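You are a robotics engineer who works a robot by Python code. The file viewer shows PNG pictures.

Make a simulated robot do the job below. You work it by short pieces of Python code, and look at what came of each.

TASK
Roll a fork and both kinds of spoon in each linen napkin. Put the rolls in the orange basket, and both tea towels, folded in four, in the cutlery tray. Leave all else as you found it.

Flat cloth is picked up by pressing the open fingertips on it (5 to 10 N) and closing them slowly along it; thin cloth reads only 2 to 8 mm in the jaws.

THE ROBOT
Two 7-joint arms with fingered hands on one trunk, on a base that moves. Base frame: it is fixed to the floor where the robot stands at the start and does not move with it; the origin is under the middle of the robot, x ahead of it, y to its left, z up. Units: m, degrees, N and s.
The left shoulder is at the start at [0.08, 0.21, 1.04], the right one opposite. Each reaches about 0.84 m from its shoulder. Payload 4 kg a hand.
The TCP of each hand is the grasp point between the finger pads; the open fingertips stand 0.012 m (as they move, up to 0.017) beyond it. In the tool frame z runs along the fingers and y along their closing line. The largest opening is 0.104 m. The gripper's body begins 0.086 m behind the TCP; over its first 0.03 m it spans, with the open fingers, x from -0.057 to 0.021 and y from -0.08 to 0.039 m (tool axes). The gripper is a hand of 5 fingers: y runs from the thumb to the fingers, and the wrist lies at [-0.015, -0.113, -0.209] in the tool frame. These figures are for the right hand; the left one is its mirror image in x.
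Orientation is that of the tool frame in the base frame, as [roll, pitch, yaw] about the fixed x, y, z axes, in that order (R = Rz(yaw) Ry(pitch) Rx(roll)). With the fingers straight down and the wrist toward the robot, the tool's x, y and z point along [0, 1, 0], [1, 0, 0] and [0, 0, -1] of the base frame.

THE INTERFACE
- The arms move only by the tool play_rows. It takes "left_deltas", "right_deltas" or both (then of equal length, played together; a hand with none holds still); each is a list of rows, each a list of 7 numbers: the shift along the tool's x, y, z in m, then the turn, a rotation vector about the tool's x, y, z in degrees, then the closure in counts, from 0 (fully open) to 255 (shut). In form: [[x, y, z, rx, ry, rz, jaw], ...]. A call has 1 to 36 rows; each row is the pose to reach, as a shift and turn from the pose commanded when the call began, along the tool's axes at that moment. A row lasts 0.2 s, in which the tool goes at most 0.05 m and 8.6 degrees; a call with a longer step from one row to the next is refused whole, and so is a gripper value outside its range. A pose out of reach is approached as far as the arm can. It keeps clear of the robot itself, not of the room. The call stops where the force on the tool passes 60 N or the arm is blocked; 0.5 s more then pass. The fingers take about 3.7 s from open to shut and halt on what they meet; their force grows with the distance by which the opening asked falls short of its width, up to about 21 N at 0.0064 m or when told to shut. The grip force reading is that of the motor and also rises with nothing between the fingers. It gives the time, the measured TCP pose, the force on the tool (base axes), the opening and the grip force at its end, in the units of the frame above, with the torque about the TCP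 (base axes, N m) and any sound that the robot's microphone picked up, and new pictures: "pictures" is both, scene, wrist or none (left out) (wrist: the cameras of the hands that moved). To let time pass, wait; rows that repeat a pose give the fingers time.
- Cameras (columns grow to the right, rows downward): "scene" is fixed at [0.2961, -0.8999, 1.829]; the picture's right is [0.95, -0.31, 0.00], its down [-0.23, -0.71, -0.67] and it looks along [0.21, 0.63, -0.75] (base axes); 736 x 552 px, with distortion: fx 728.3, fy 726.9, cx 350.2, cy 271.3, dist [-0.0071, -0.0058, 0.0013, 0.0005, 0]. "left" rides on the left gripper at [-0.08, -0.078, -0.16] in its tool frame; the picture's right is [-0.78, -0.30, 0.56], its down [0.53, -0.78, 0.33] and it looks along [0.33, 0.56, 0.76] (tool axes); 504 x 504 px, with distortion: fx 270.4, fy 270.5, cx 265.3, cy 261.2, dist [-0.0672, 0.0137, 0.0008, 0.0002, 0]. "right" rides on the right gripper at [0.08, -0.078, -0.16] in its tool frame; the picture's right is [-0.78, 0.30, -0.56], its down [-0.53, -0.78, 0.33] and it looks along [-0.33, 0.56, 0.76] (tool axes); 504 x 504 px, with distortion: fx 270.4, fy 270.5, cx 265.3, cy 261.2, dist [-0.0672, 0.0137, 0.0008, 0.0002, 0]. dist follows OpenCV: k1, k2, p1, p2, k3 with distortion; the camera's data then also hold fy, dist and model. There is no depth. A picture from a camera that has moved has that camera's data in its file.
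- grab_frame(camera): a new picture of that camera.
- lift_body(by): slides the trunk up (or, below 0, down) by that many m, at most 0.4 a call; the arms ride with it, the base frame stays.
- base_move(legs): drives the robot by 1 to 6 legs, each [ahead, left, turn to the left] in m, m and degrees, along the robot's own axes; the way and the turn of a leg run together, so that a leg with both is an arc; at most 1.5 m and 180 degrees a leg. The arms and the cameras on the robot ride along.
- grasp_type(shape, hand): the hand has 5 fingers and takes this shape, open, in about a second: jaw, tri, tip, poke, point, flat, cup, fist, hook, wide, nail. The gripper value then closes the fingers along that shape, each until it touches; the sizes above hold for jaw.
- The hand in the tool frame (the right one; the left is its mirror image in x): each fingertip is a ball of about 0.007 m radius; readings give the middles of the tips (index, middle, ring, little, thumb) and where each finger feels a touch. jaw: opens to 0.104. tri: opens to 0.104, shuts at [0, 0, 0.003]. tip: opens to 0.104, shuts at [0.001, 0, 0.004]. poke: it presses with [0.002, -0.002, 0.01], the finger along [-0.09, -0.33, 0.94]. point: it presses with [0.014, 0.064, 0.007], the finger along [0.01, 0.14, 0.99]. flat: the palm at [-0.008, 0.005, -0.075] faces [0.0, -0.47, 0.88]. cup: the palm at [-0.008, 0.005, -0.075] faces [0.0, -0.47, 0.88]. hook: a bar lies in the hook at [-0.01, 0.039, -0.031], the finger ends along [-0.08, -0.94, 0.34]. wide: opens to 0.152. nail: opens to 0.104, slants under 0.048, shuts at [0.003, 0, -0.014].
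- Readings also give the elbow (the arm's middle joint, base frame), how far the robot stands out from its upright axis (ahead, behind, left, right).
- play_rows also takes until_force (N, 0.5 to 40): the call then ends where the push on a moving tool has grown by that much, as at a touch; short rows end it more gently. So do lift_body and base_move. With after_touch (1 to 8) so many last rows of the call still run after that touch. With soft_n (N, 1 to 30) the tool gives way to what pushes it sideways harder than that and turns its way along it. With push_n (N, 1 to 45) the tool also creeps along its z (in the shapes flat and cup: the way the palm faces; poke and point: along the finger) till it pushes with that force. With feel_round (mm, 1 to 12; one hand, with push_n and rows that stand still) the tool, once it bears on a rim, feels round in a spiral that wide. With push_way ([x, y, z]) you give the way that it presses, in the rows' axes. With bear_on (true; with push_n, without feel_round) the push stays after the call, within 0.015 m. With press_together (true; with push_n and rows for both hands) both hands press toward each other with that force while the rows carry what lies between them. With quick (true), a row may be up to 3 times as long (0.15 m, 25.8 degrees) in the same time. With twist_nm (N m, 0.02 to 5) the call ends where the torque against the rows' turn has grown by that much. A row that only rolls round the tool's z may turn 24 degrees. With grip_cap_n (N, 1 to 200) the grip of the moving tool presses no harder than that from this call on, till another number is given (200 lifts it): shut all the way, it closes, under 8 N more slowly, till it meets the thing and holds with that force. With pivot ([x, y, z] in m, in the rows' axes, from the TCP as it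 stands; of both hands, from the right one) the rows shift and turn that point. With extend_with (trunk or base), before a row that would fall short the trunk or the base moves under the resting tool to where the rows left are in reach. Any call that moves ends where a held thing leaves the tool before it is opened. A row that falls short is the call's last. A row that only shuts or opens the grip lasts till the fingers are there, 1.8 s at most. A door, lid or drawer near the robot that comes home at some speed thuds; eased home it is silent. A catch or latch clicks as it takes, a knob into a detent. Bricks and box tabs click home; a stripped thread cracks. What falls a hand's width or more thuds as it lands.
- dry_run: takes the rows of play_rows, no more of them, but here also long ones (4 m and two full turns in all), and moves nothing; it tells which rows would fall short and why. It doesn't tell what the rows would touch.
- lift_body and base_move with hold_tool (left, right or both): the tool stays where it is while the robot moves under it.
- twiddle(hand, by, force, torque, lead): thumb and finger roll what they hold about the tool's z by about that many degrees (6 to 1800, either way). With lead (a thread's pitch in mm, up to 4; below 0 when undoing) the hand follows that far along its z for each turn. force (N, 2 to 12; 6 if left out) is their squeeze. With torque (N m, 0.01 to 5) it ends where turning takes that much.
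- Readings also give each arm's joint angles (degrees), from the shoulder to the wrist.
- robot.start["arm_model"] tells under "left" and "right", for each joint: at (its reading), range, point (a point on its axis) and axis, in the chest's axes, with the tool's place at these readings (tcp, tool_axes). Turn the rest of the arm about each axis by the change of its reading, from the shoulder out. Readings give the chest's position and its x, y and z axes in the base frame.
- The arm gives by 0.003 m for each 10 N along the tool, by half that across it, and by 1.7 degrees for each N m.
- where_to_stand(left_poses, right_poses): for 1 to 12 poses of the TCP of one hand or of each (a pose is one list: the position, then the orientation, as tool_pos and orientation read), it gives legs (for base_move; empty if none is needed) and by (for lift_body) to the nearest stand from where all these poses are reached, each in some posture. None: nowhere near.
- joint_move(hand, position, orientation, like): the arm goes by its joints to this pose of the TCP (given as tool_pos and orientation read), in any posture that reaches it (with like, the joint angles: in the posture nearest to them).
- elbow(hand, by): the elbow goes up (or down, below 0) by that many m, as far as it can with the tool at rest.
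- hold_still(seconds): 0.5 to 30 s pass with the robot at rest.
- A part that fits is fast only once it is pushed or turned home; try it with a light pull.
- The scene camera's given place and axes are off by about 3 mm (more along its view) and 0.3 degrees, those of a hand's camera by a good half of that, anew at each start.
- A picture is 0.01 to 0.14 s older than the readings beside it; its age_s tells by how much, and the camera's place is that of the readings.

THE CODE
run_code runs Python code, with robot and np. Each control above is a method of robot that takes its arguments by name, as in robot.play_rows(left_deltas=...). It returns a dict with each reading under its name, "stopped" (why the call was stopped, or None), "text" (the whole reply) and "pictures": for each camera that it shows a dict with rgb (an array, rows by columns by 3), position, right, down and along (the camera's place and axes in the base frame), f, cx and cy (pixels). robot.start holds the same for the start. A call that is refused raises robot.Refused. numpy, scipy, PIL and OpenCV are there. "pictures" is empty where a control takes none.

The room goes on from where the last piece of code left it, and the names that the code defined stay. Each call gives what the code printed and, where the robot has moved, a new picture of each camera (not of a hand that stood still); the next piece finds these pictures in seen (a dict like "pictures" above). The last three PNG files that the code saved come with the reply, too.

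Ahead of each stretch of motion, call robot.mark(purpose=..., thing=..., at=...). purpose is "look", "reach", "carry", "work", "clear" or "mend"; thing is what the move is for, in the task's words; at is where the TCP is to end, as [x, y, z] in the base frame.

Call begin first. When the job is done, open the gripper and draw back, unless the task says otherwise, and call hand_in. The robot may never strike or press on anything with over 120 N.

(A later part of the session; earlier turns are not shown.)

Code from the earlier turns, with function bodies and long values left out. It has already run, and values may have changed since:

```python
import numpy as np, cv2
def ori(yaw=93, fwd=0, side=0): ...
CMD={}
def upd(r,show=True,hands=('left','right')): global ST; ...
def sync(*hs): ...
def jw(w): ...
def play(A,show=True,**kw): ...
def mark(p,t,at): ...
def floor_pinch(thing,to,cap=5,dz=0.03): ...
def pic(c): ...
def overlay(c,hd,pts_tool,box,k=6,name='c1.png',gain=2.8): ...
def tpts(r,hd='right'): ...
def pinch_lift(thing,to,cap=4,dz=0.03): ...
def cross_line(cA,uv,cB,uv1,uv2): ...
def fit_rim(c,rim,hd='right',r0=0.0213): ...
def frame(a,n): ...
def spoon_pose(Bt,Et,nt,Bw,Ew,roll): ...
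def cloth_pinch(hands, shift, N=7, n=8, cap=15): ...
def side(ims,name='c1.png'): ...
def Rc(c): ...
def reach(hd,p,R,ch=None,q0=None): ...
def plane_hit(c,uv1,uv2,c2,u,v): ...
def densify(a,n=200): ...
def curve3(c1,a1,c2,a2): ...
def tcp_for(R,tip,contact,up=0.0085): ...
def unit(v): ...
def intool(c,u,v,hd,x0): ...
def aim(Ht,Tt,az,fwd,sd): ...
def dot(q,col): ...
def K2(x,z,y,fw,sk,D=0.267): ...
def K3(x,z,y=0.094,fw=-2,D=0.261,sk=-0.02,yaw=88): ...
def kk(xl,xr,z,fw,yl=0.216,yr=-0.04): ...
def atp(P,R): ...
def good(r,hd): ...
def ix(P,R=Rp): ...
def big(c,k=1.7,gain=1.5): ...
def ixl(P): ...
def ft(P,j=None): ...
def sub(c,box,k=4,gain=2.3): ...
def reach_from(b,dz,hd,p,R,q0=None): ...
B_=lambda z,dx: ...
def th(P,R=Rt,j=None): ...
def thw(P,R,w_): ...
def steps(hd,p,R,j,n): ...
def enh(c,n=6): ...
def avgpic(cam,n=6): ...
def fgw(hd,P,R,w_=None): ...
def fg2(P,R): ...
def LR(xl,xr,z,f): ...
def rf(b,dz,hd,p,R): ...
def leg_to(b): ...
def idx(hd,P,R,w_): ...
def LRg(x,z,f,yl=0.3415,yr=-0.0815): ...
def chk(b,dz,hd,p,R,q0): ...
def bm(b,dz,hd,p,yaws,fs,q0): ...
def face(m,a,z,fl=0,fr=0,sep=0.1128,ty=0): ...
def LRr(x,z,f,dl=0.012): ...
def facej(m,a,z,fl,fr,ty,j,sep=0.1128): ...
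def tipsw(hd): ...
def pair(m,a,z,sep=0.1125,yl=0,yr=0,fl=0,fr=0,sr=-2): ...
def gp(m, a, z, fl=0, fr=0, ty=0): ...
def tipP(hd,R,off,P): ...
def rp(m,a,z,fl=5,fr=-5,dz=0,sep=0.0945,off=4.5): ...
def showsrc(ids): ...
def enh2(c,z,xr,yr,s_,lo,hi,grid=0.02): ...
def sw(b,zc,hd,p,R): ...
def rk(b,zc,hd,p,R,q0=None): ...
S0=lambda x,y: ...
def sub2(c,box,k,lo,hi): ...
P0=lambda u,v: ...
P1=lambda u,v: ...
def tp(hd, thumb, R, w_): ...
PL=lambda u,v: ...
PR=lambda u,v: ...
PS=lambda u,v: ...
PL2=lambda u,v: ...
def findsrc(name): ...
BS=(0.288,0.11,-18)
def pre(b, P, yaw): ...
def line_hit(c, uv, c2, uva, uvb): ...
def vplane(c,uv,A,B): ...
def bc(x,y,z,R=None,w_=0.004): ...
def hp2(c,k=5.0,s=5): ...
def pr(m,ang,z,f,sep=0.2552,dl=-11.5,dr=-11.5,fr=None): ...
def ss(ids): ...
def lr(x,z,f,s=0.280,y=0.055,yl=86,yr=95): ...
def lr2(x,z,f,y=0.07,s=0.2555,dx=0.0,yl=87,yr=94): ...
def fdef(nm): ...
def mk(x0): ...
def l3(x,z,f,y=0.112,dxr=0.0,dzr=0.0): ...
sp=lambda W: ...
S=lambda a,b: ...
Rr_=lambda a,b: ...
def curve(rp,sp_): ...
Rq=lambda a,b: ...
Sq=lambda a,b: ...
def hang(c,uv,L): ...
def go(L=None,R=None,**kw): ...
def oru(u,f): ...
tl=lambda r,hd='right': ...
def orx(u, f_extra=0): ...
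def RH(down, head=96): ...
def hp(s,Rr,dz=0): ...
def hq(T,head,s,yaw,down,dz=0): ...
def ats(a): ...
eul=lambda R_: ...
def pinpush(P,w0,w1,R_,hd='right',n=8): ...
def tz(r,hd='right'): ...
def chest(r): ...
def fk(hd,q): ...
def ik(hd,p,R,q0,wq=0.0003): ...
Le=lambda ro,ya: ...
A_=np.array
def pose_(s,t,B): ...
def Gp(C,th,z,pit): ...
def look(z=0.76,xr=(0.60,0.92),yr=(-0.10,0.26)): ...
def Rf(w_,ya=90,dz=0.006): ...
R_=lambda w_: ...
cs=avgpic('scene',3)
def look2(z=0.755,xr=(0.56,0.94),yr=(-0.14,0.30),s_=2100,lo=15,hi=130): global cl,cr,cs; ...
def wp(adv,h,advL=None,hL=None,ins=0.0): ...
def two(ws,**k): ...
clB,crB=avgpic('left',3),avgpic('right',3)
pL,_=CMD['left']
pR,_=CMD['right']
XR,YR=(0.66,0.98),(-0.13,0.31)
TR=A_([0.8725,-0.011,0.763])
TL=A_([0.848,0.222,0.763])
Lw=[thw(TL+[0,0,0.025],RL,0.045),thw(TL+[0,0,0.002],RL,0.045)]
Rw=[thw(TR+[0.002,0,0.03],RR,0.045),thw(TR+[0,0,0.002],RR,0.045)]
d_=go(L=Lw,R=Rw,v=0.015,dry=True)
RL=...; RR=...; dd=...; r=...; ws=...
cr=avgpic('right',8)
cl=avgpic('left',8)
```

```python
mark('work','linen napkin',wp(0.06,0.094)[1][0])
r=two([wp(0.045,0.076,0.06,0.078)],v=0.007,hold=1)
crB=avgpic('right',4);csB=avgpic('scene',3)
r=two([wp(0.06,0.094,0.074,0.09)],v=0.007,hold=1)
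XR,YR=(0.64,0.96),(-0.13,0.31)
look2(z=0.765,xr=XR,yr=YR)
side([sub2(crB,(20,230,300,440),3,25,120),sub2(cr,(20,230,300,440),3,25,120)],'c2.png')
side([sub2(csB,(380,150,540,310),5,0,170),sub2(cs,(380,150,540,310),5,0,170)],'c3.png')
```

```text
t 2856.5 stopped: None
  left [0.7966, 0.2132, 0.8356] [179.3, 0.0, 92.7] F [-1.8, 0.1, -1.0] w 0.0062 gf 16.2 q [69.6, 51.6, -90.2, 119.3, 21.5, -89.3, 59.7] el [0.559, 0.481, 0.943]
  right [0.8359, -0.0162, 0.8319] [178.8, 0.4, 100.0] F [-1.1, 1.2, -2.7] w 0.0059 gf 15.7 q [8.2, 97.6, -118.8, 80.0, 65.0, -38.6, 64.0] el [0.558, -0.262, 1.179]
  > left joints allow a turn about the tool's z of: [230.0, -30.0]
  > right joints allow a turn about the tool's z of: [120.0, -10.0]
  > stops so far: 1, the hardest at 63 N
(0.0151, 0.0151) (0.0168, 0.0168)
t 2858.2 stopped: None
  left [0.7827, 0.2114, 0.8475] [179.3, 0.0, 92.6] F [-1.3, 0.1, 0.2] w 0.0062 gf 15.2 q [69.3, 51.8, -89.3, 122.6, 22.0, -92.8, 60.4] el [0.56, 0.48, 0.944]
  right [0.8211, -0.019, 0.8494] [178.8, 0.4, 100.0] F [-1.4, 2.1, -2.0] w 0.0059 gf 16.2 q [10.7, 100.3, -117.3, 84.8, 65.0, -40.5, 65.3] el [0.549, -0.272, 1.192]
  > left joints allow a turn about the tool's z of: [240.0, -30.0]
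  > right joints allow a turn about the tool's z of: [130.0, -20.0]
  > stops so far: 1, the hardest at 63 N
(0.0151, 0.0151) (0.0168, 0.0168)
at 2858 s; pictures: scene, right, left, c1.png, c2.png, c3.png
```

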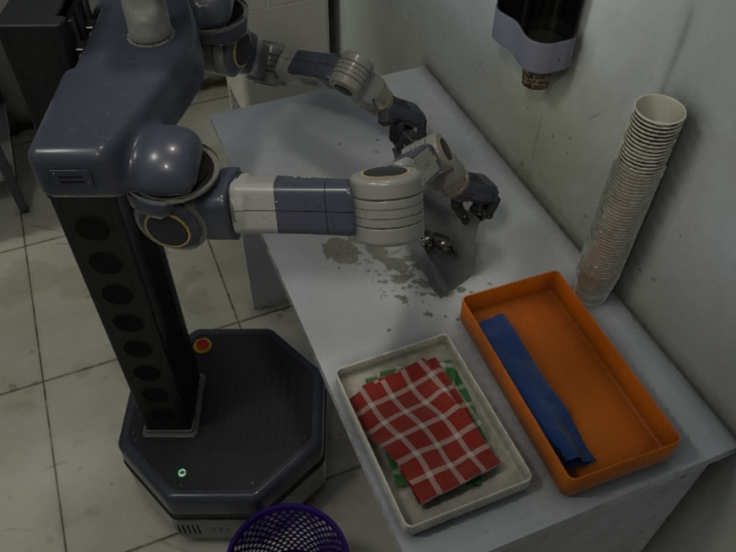

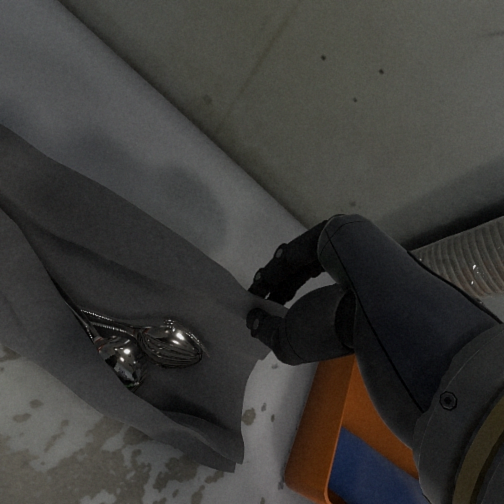

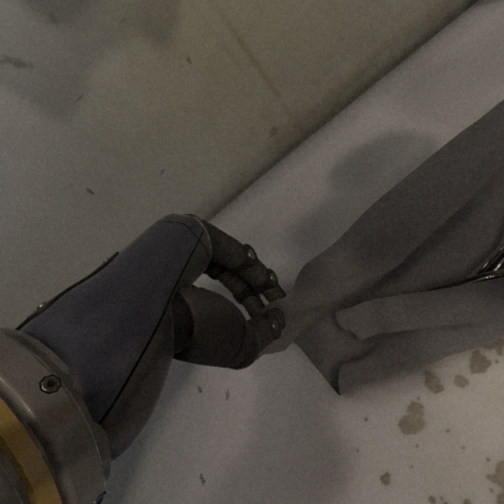

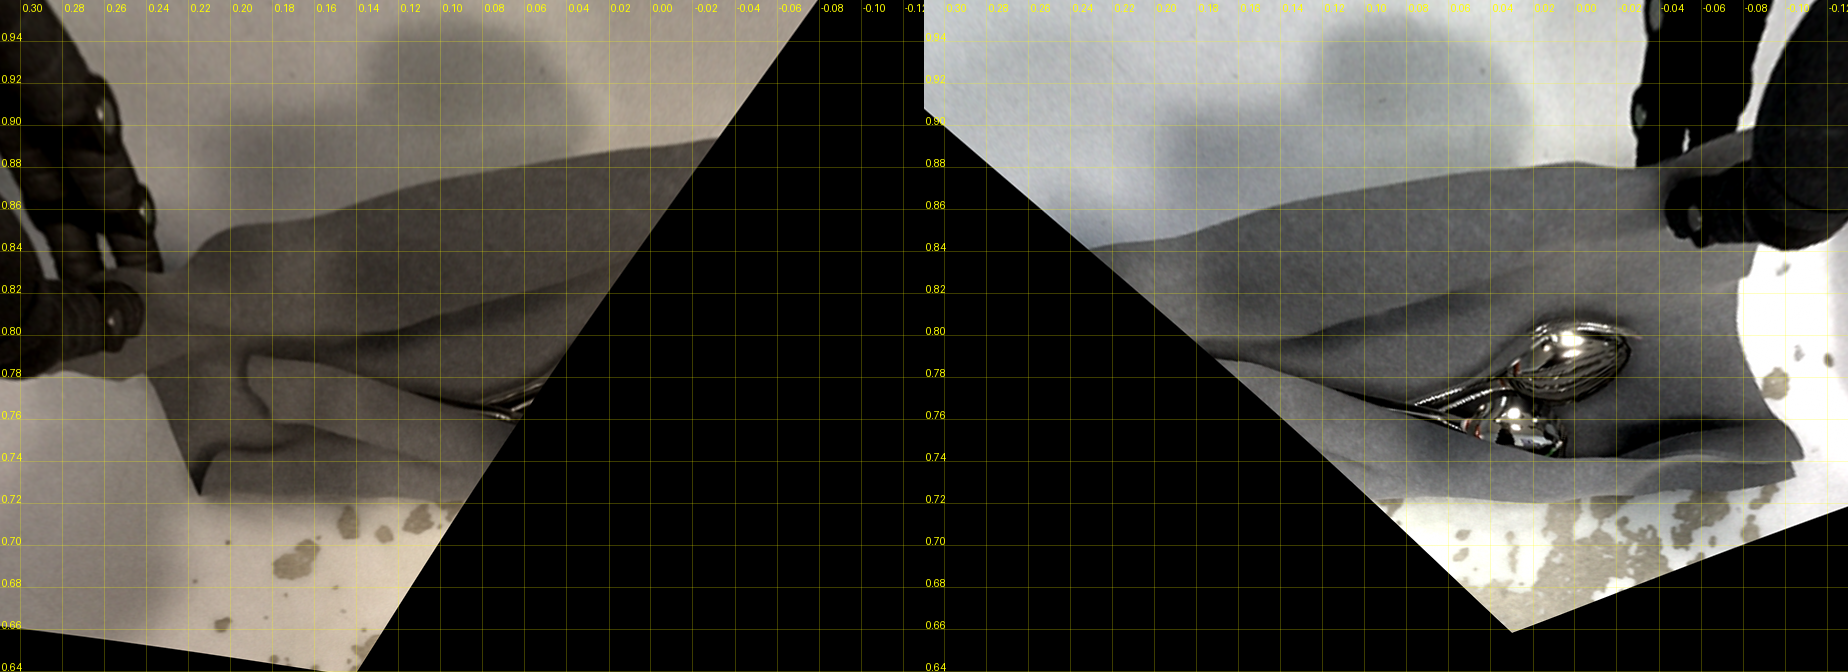

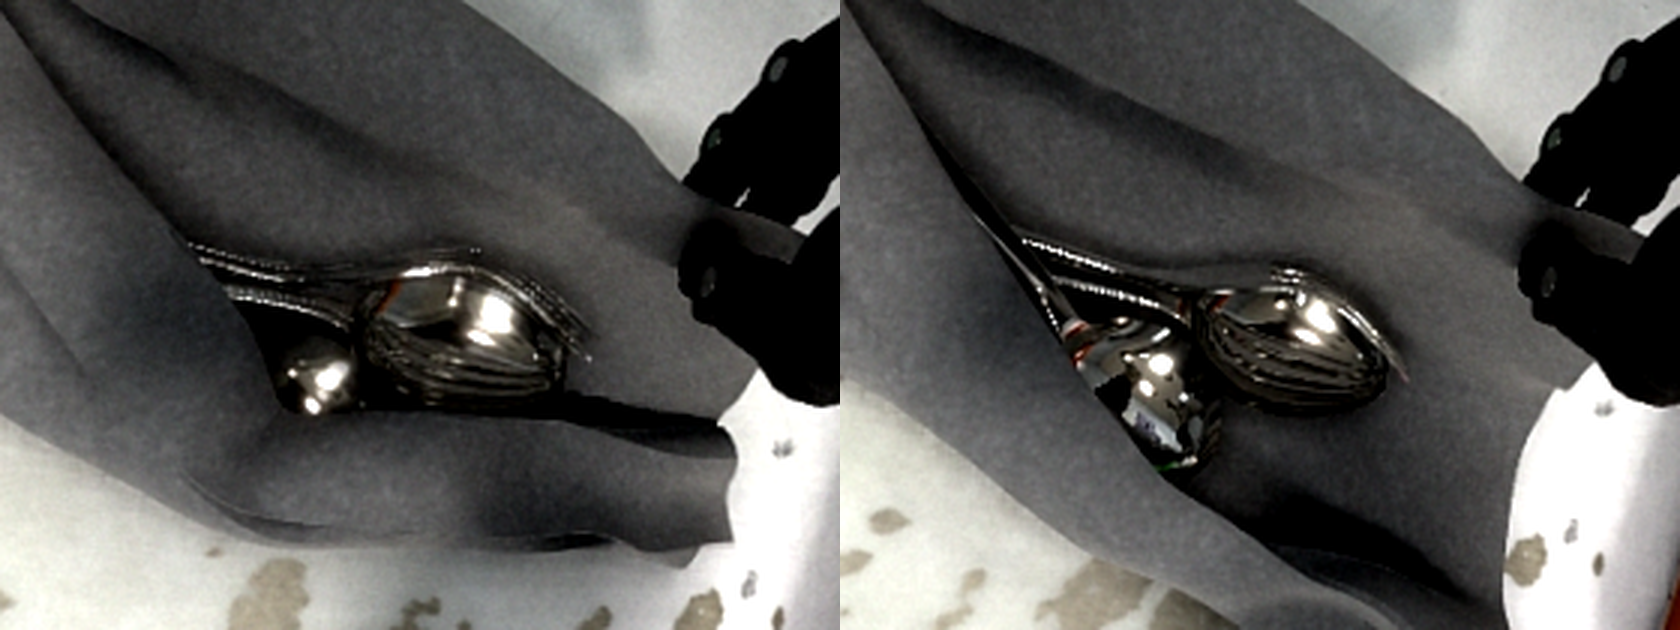

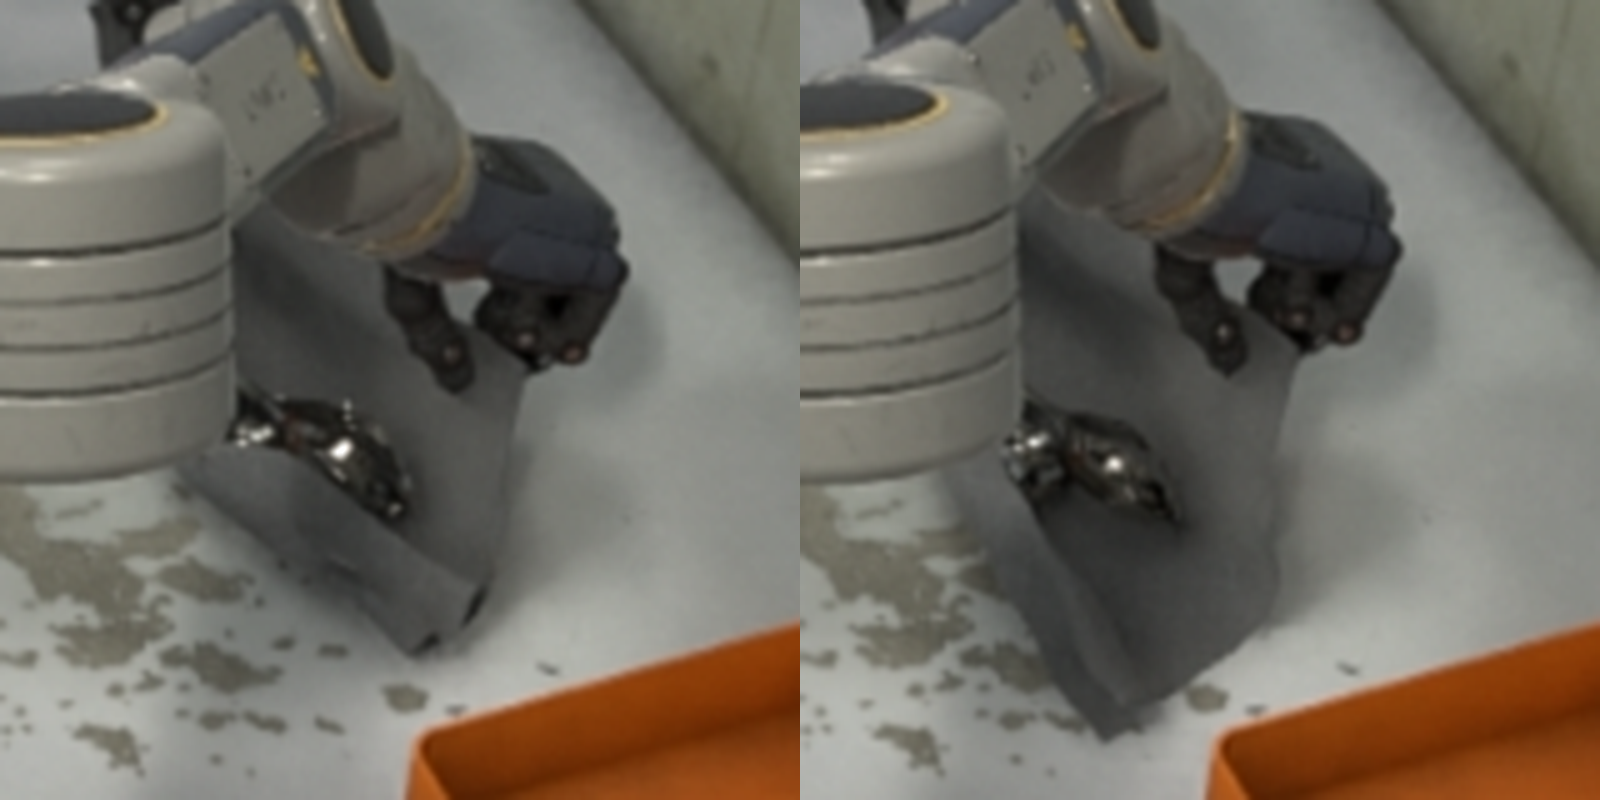

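```python
ws=[wp(0.037,0.076,0.048,0.072),wp(0.014,0.048,0.02,0.048),wp(0.003,0.022,0.005,0.024),wp(-0.001,0.010,0.0,0.012)]
mark('mend','linen napkin',ws[-1][1][0])
r=two(ws,v=0.011)
pR,_=CMD['right']
r=play({'right':[(pR+[0.0035*i,0,0.0005*i],RR,jw(0.006+0.008*i)) for i in range(1,5)]},show=False)
pR,_=CMD['right']
r=go(R=[(pR+[0,0,0.03],RR,jw(0.04)),(A_([0.82,-0.035,0.835]),ori(102,0),jw(0.035)),(A_([0.745,-0.045,0.83]),ori(102,0),jw(0.03))],v=0.022,hold=1)
look2(z=0.765,xr=XR,yr=YR)
side([enh2(hp2(cl),0.765,(0.68,0.92),(-0.12,0.26),2400,0,255),enh2(hp2(cr),0.765,(0.68,0.92),(-0.12,0.26),2400,0,255)],'c3.png')
print(cl['position'],cr['position'])
```

```text
t 2861.2 stopped: None
  left [0.8546, 0.2219, 0.7678] [178.9, -0.2, 92.6] F [-0.6, -1.3, 0.6] w 0.0062 gf 16.0 q [68.4, 48.5, -92.9, 102.3, 17.4, -73.5, 56.3] el [0.557, 0.47, 0.932]
  right [0.8803, -0.011, 0.7649] [178.9, 0.5, 100.0] F [-2.8, 1.6, -0.2] w 0.0059 gf 15.8 q [0.7, 86.7, -121.5, 61.6, 66.3, -32.3, 56.8] el [0.579, -0.228, 1.123]
  > left joints allow a turn about the tool's z of: [210.0, -120.0]
  > right joints allow a turn about the tool's z of: [80.0, -10.0]
  > stops so far: 1, the hardest at 63 N
(0.0151, 0.0151) (0.0168, 0.0168)
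t 2865.0 stopped: None
  right [0.7427, -0.0455, 0.8258] [-179.3, 0.2, 102.0] F [-1.9, 0.4, -0.4] w 0.031 gf 0.0 q [20.7, 100.3, -119.3, 101.5, 53.6, -40.8, 74.4] el [0.518, -0.313, 1.191]
  > right joints allow a turn about the tool's z of: [140.0, -20.0]
  > stops so far: 1, the hardest at 63 N
[0.7777 0.137  0.9265] [0.6507 0.0178 0.9877]
at 2865 s; pictures: scene, right, left, c1.png, c2.png, c3.png
```

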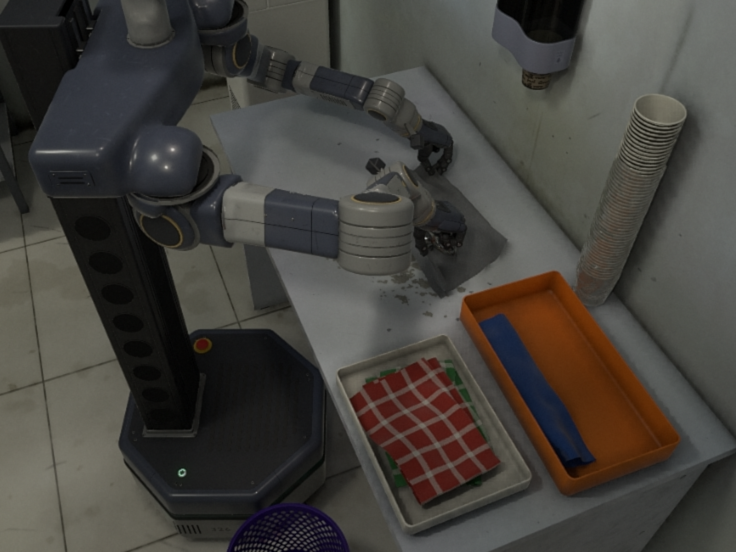

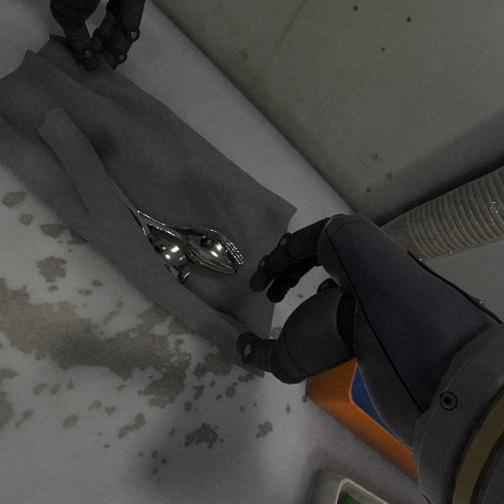

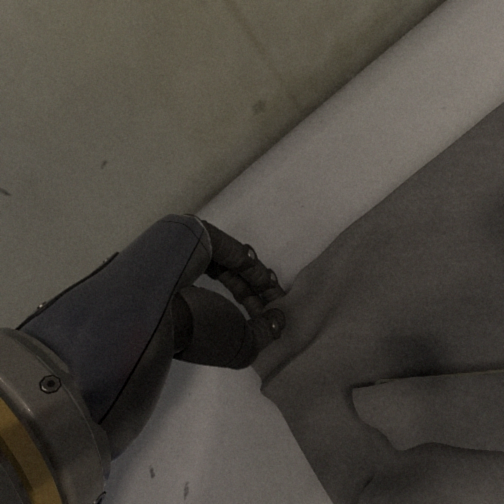

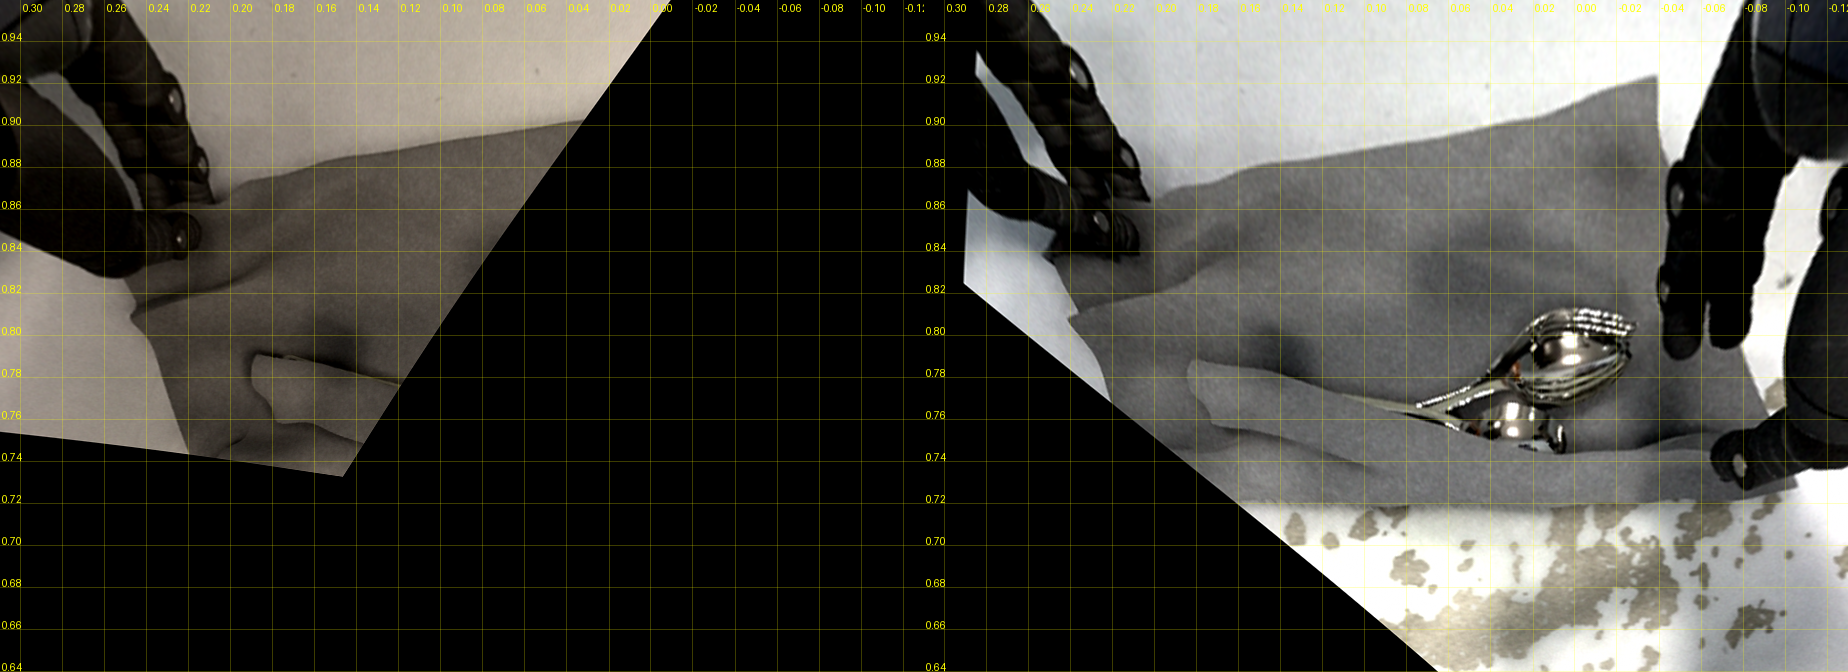

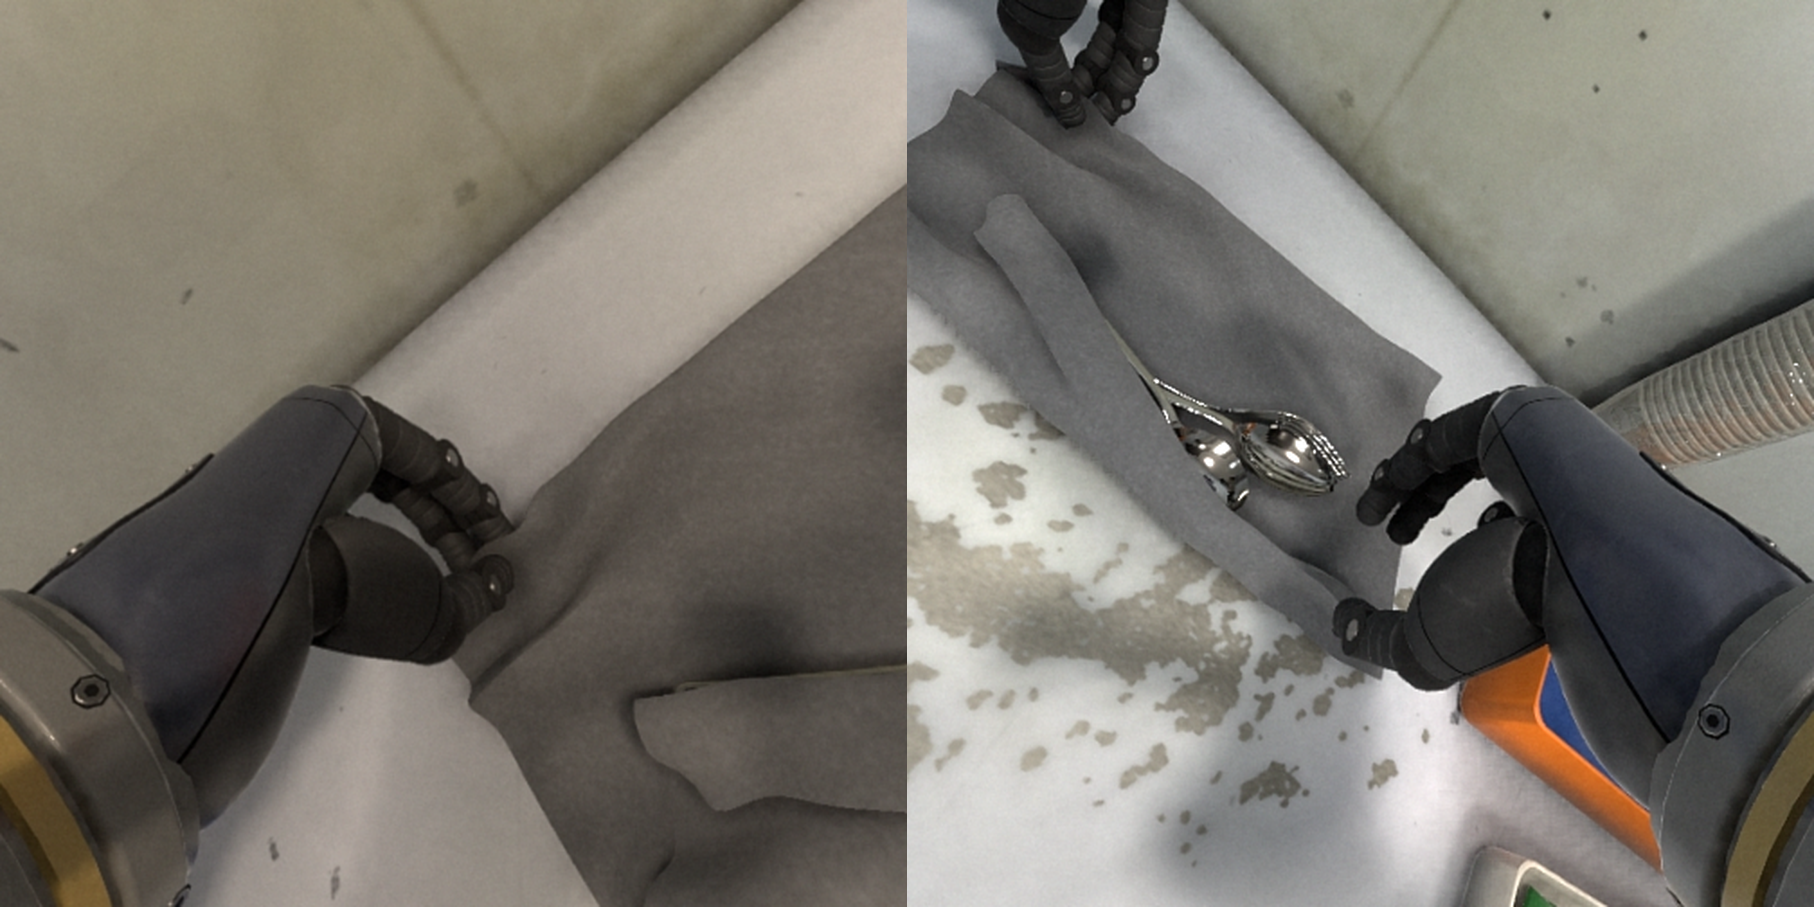

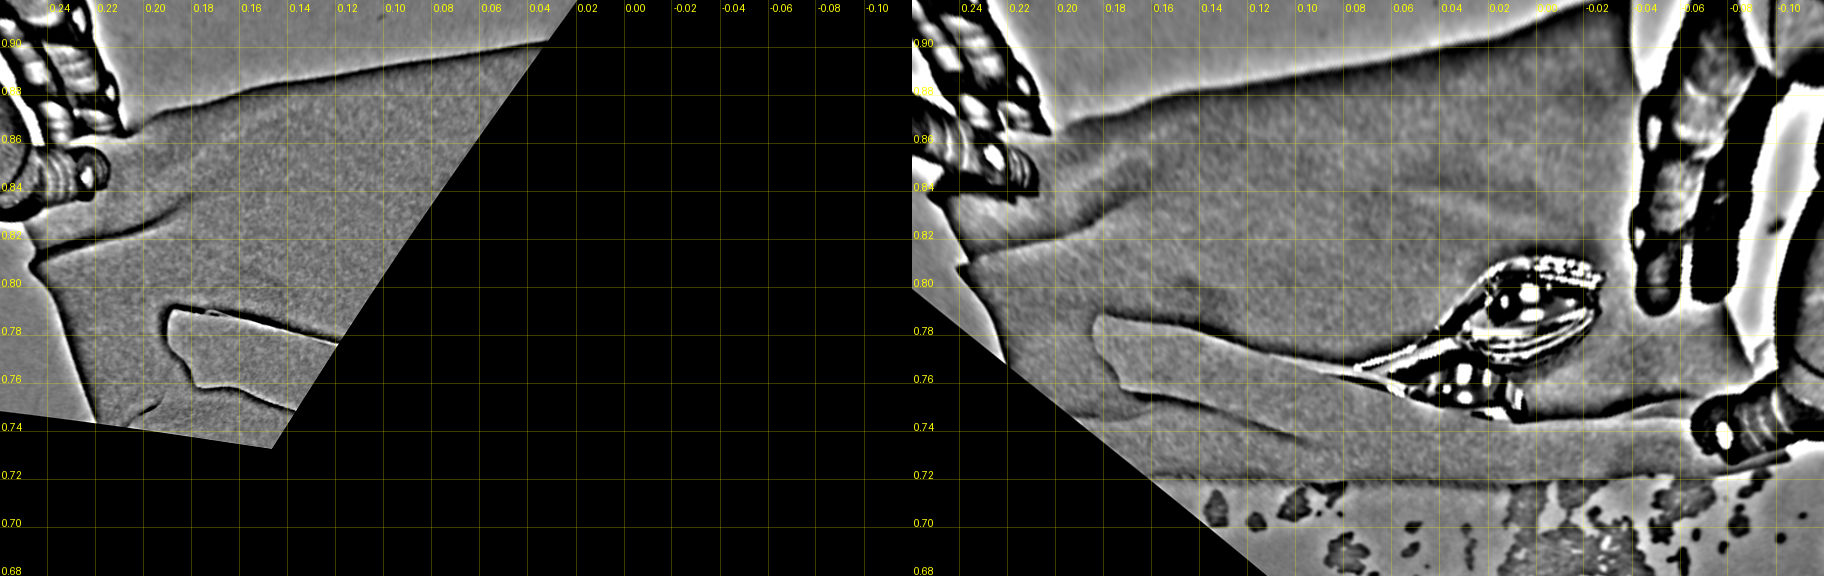

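```python
RR=ori(96,1)
g=A_([0.741,-0.048,0.7700])
mark('mend','linen napkin',g)
r=go(R=[(g+[0,0,0.022],RR,jw(0.032)),(g,RR,jw(0.030))],v=0.014,show=False)
r=play({'right':[(g,RR,jw(w_)) for w_ in(0.022,0.014,0.006)]+[(g,RR,255)]*2},grip_cap_n=14)
gr_=good(r,'right');print(gr_,r['right_fingertips'])
if gr_[0]>=0.0135:
    Wp=[(g+[0.008,0,0.018],RR,255),(g+[0.032,0.002,0.036],RR,255),(g+[0.058,0.004,0.032],RR,255),(g+[0.072,0.005,0.018],RR,255)]
    mark('mend','linen napkin',Wp[-1][0])
    r=go(R=Wp,v=0.008,hold=1);print(good(r,'right'))
def look3(z=0.77,xr=(0.68,0.94),yr=(-0.13,0.26)):
    global cl,cr,cs
    cl=avgpic('left',4);cr=avgpic('right',8);cs=avgpic('scene',4)
    try:
        side([enh2(cr,z,xr,yr,2400,20,115),enh2(hp2(cr),z,xr,yr,2400,0,255)],'c1.png')
        side([big(cr,1.9,1.9),sub2(cs,(380,150,540,320),5,0,170)],'c2.png')
    except Exception as e:print(e)
    print(cr['position'])
look3()
```

```text
t 2869.1 stopped: None
  right [0.7376, -0.049, 0.7656] [179.8, 0.4, 96.0] F [-1.9, 1.8, 0.0] w 0.0079 gf 13.9 q [19.8, 88.2, -122.4, 98.8, 36.9, -46.5, 86.4] el [0.527, -0.313, 1.131]
  > left_mean force: [-1.15, 0.41, 0.07]
  > right_mean force: [-1.93, 1.78, -0.19]
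  > right joints allow a turn about the tool's z of: [140.0, -30.0]
  > stops so far: 1, the hardest at 63 N
(0.0159, 0.0173) [[0.0088, 0.0093, 0.0026], [-0.009, 0.0069, 0.0021], [-0.0248, -0.0061, -0.0651], [-0.0371, -0.0066, -0.0703], [0.0005, -0.0056, -0.0002]]
t 2872.4 stopped: None
  right [0.81, -0.0437, 0.7825] [179.8, 0.4, 96.0] F [-2.9, 1.1, -1.3] w 0.0024 gf 13.8 q [12.2, 92.1, -121.5, 83.7, 53.1, -39.5, 74.4] el [0.55, -0.281, 1.149]
  > right joints allow a turn about the tool's z of: [120.0, -20.0]
  > stops so far: 1, the hardest at 63 N
(0.0148, 0.0149)
[0.7224 0.0293 0.9426]
at 2872 s; pictures: scene, right, c1.png, c2.png
```

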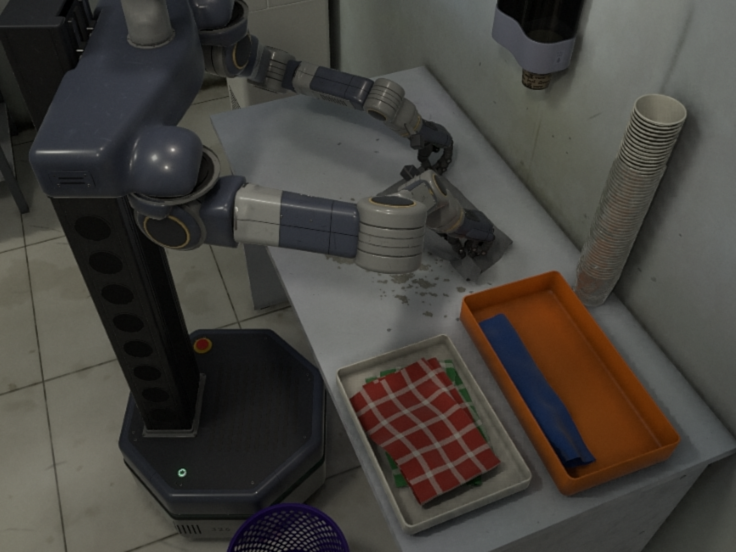

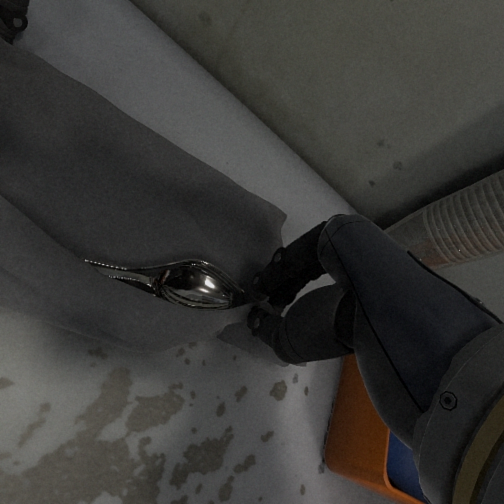

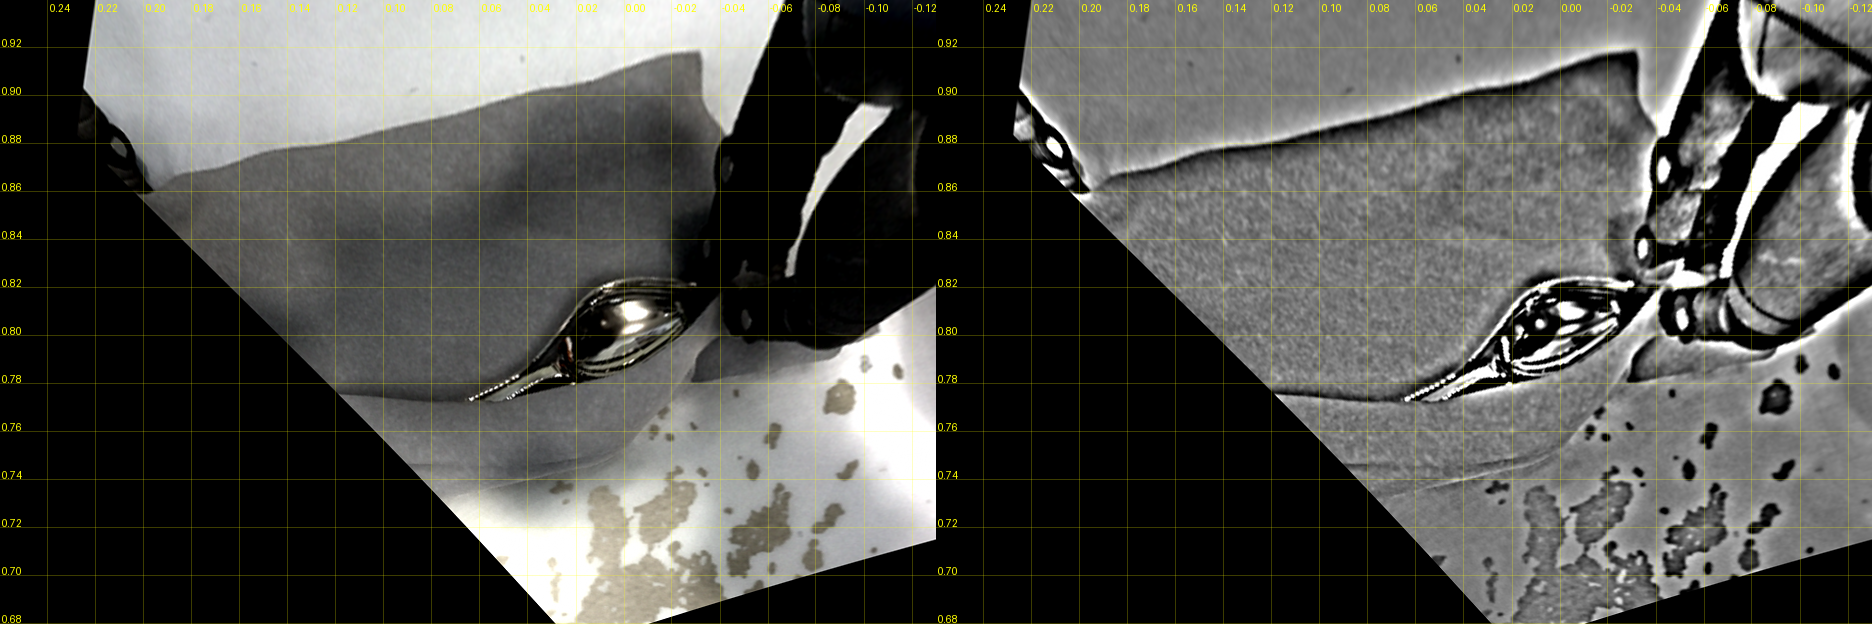

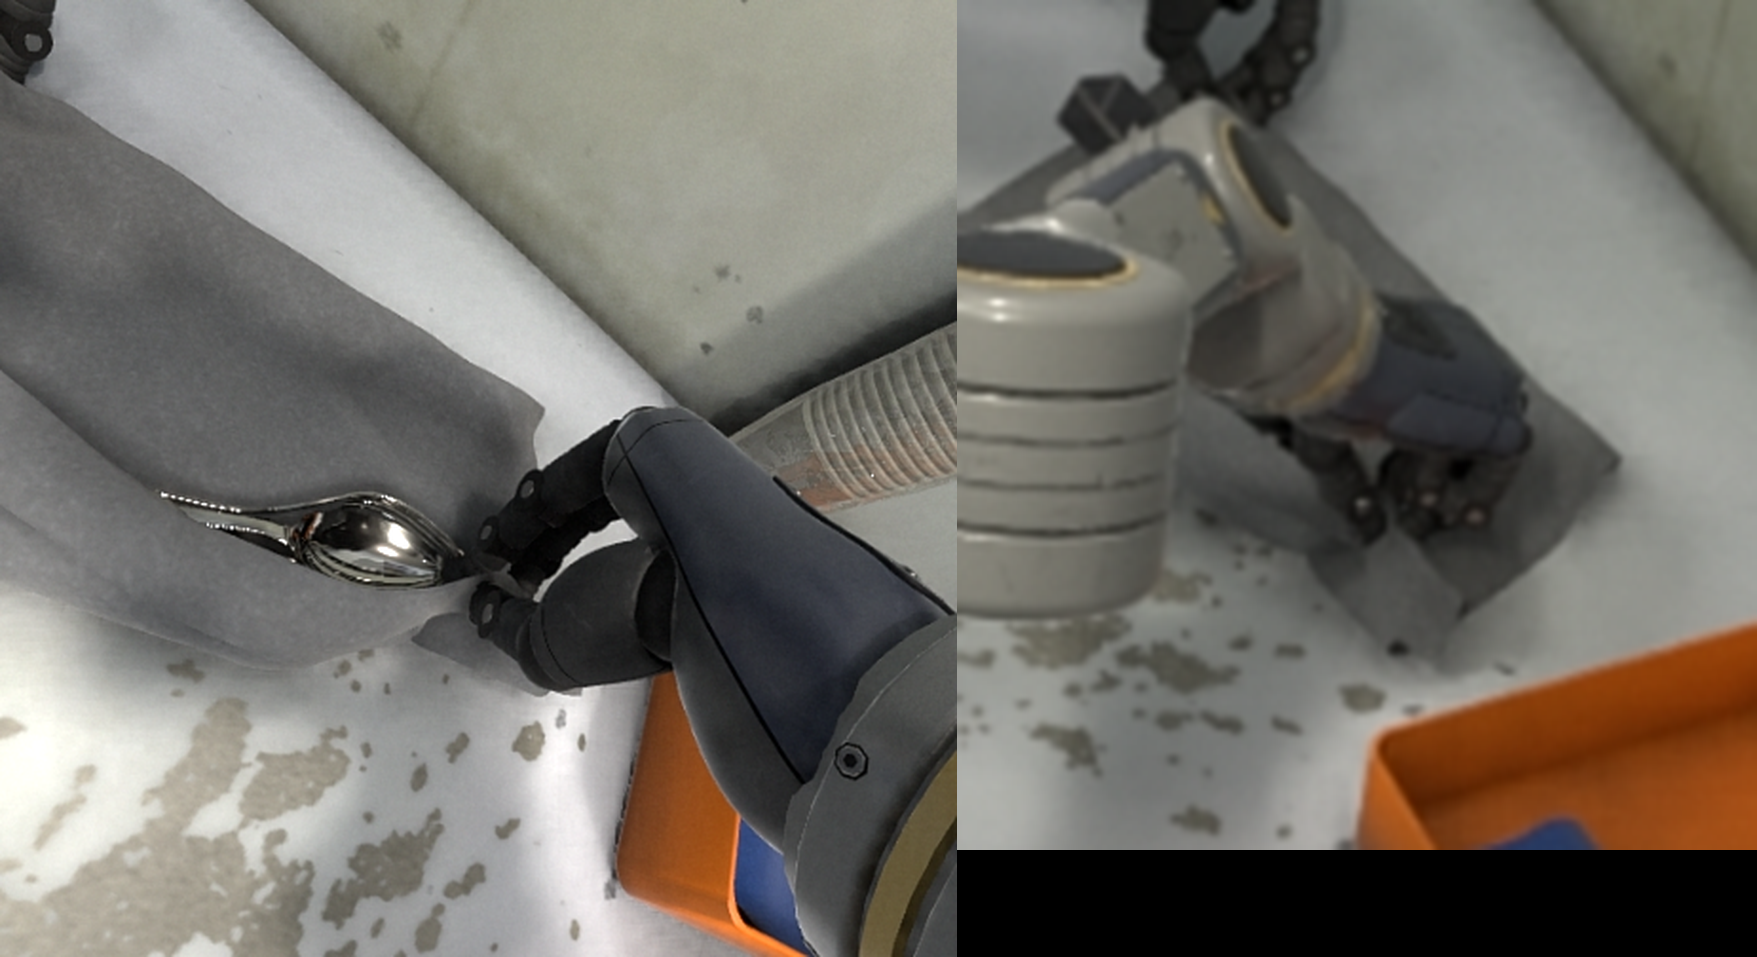

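```python
sync()
pR,_=CMD['right']
mark('clear','linen napkin',pR+[0,0,0.03])
r=play({'right':[(pR+[0.0035*i,-0.001*i,0.0005*i],RR,jw(0.004+0.007*i)) for i in range(1,5)]},show=False)
pR,_=CMD['right']
RR=ori(100,0.5);TR=A_([0.891,-0.009,0.7635])
mark('reach','linen napkin',thw(TR,RR,0.045)[0])
r=go(R=[(pR+[0.003,0,0.028],ori(97,1),jw(0.036)),thw(TR+[-0.012,-0.006,0.035],RR,0.045),thw(TR,RR,0.045)],v=0.018,show=False)
crB=avgpic('right',4)
mark('work','linen napkin',TR+[0.007,0,0])
r=cloth_pinch(['right'],{'right':RR.apply([0,-0.0225,0])*[1,1,0]},N=10,n=11,cap=16)
gr_=good(r,'right');print(gr_,good(r,'left'))
sync()
RR=ori(100,2);RL=ori(94,2)
def LR(l,r_): return (A_(l),RL,255),(A_(r_),RR,255)
if gr_[0]>=0.0135:
    ws=[LR((0.852,0.222,0.785),(0.893,-0.009,0.788)),LR((0.835,0.220,0.814),(0.874,-0.012,0.817)),LR((0.81,0.218,0.83),(0.846,-0.015,0.834))]
    mark('work','linen napkin',ws[-1][1][0])
    r=two(ws,v=0.009,hold=1);sync()
    ws=[LR((0.785,0.216,0.835),(0.816,-0.018,0.837)),LR((0.755,0.214,0.826),(0.79,-0.02,0.829)),LR((0.732,0.213,0.803),(0.77,-0.021,0.812)),LR((0.722,0.212,0.78),(0.762,-0.022,0.795))]
    d_=go(L=[w[0] for w in ws],R=[w[1] for w in ws],v=0.009,dry=True)
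look2(z=0.765,xr=XR,yr=YR)
side([big(crB,1.8,1.8),sub2(cs,(380,140,540,320),5,0,170)],'c3.png')
```

```text
t 2877.4 stopped: None
  right [0.921, -0.0036, 0.7622] [179.8, 0.1, 99.9] F [-2.7, 1.1, 9.9] w 0.0444 gf 0.0 q [-5.4, 82.2, -115.8, 45.2, 78.7, -33.4, 38.3] el [0.587, -0.198, 1.097]
  > left_mean force: [-1.9, 0.23, 0.73]
  > right_mean force: [-2.3, 1.34, 5.4]
  > right_touch: [-, [-0.013, 0.028, 0.0114], -, -, -]
  > right joints allow a turn about the tool's z of: [60.0, 0.0]
  > stops so far: 1, the hardest at 63 N
t 2880.8 stopped: None
  right [0.9008, -0.0078, 0.7614] [179.1, 0.1, 99.9] F [-0.4, 0.7, 10.8] w 0.0108 gf 16.1 q [-1.7, 83.7, -118.0, 53.7, 71.6, -32.6, 47.6] el [0.582, -0.216, 1.105]
  > left_mean force: [-1.34, -0.22, 0.39]
  > right_mean force: [0.02, 0.78, 10.81]
  > right_touch: [[0.0061, 0.0138, 0.012], -, -, -, -]
  > right joints allow a turn about the tool's z of: [70.0, -10.0]
  > stops so far: 1, the hardest at 63 N
right [[0.0089, 0.0124, 0.004], [-0.0085, 0.0114, 0.0025], [-0.0255, -0.0043, -0.0649], [-0.0368, -0.005, -0.0703], [0.0025, -0.0045, -0.0003]]
(0.0186, 0.0186) (0.0151, 0.0151)
t 2884.0 stopped: None
  left [0.8112, 0.2177, 0.8297] [178.2, 0.2, 94.0] F [-0.5, 0.1, -0.5] w 0.0062 gf 16.0 q [69.5, 51.4, -90.2, 116.7, 20.1, -87.1, 59.9] el [0.559, 0.48, 0.942]
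  right [0.8441, -0.0158, 0.8272] [178.8, 0.0, 99.9] F [-1.6, 1.7, -1.0] w 0.0088 gf 16.3 q [8.4, 94.9, -116.4, 77.5, 64.8, -39.4, 60.9] el [0.559, -0.264, 1.163]
  > left joints allow a turn about the tool's z of: [230.0, -40.0]
  > right joints allow a turn about the tool's z of: [110.0, -10.0]
  > stops so far: 1, the hardest at 63 N
(0.0151, 0.0151) (0.0178, 0.0178)
16 rows; every row is in reach
left fingertips at the last pose, as now bent (base frame): [[0.732, 0.205, 0.776], [0.729, 0.222, 0.777], [0.714, 0.236, 0.845], [0.711, 0.248, 0.849], [0.718, 0.21, 0.778]]
right fingertips at the last pose, as now bent (base frame): [[0.773, -0.012, 0.791], [0.774, -0.029, 0.791], [0.76, -0.048, 0.859], [0.761, -0.06, 0.864], [0.758, -0.019, 0.794]]
at 2884 s; pictures: scene, right, left, c1.png, c2.png, c3.png
```

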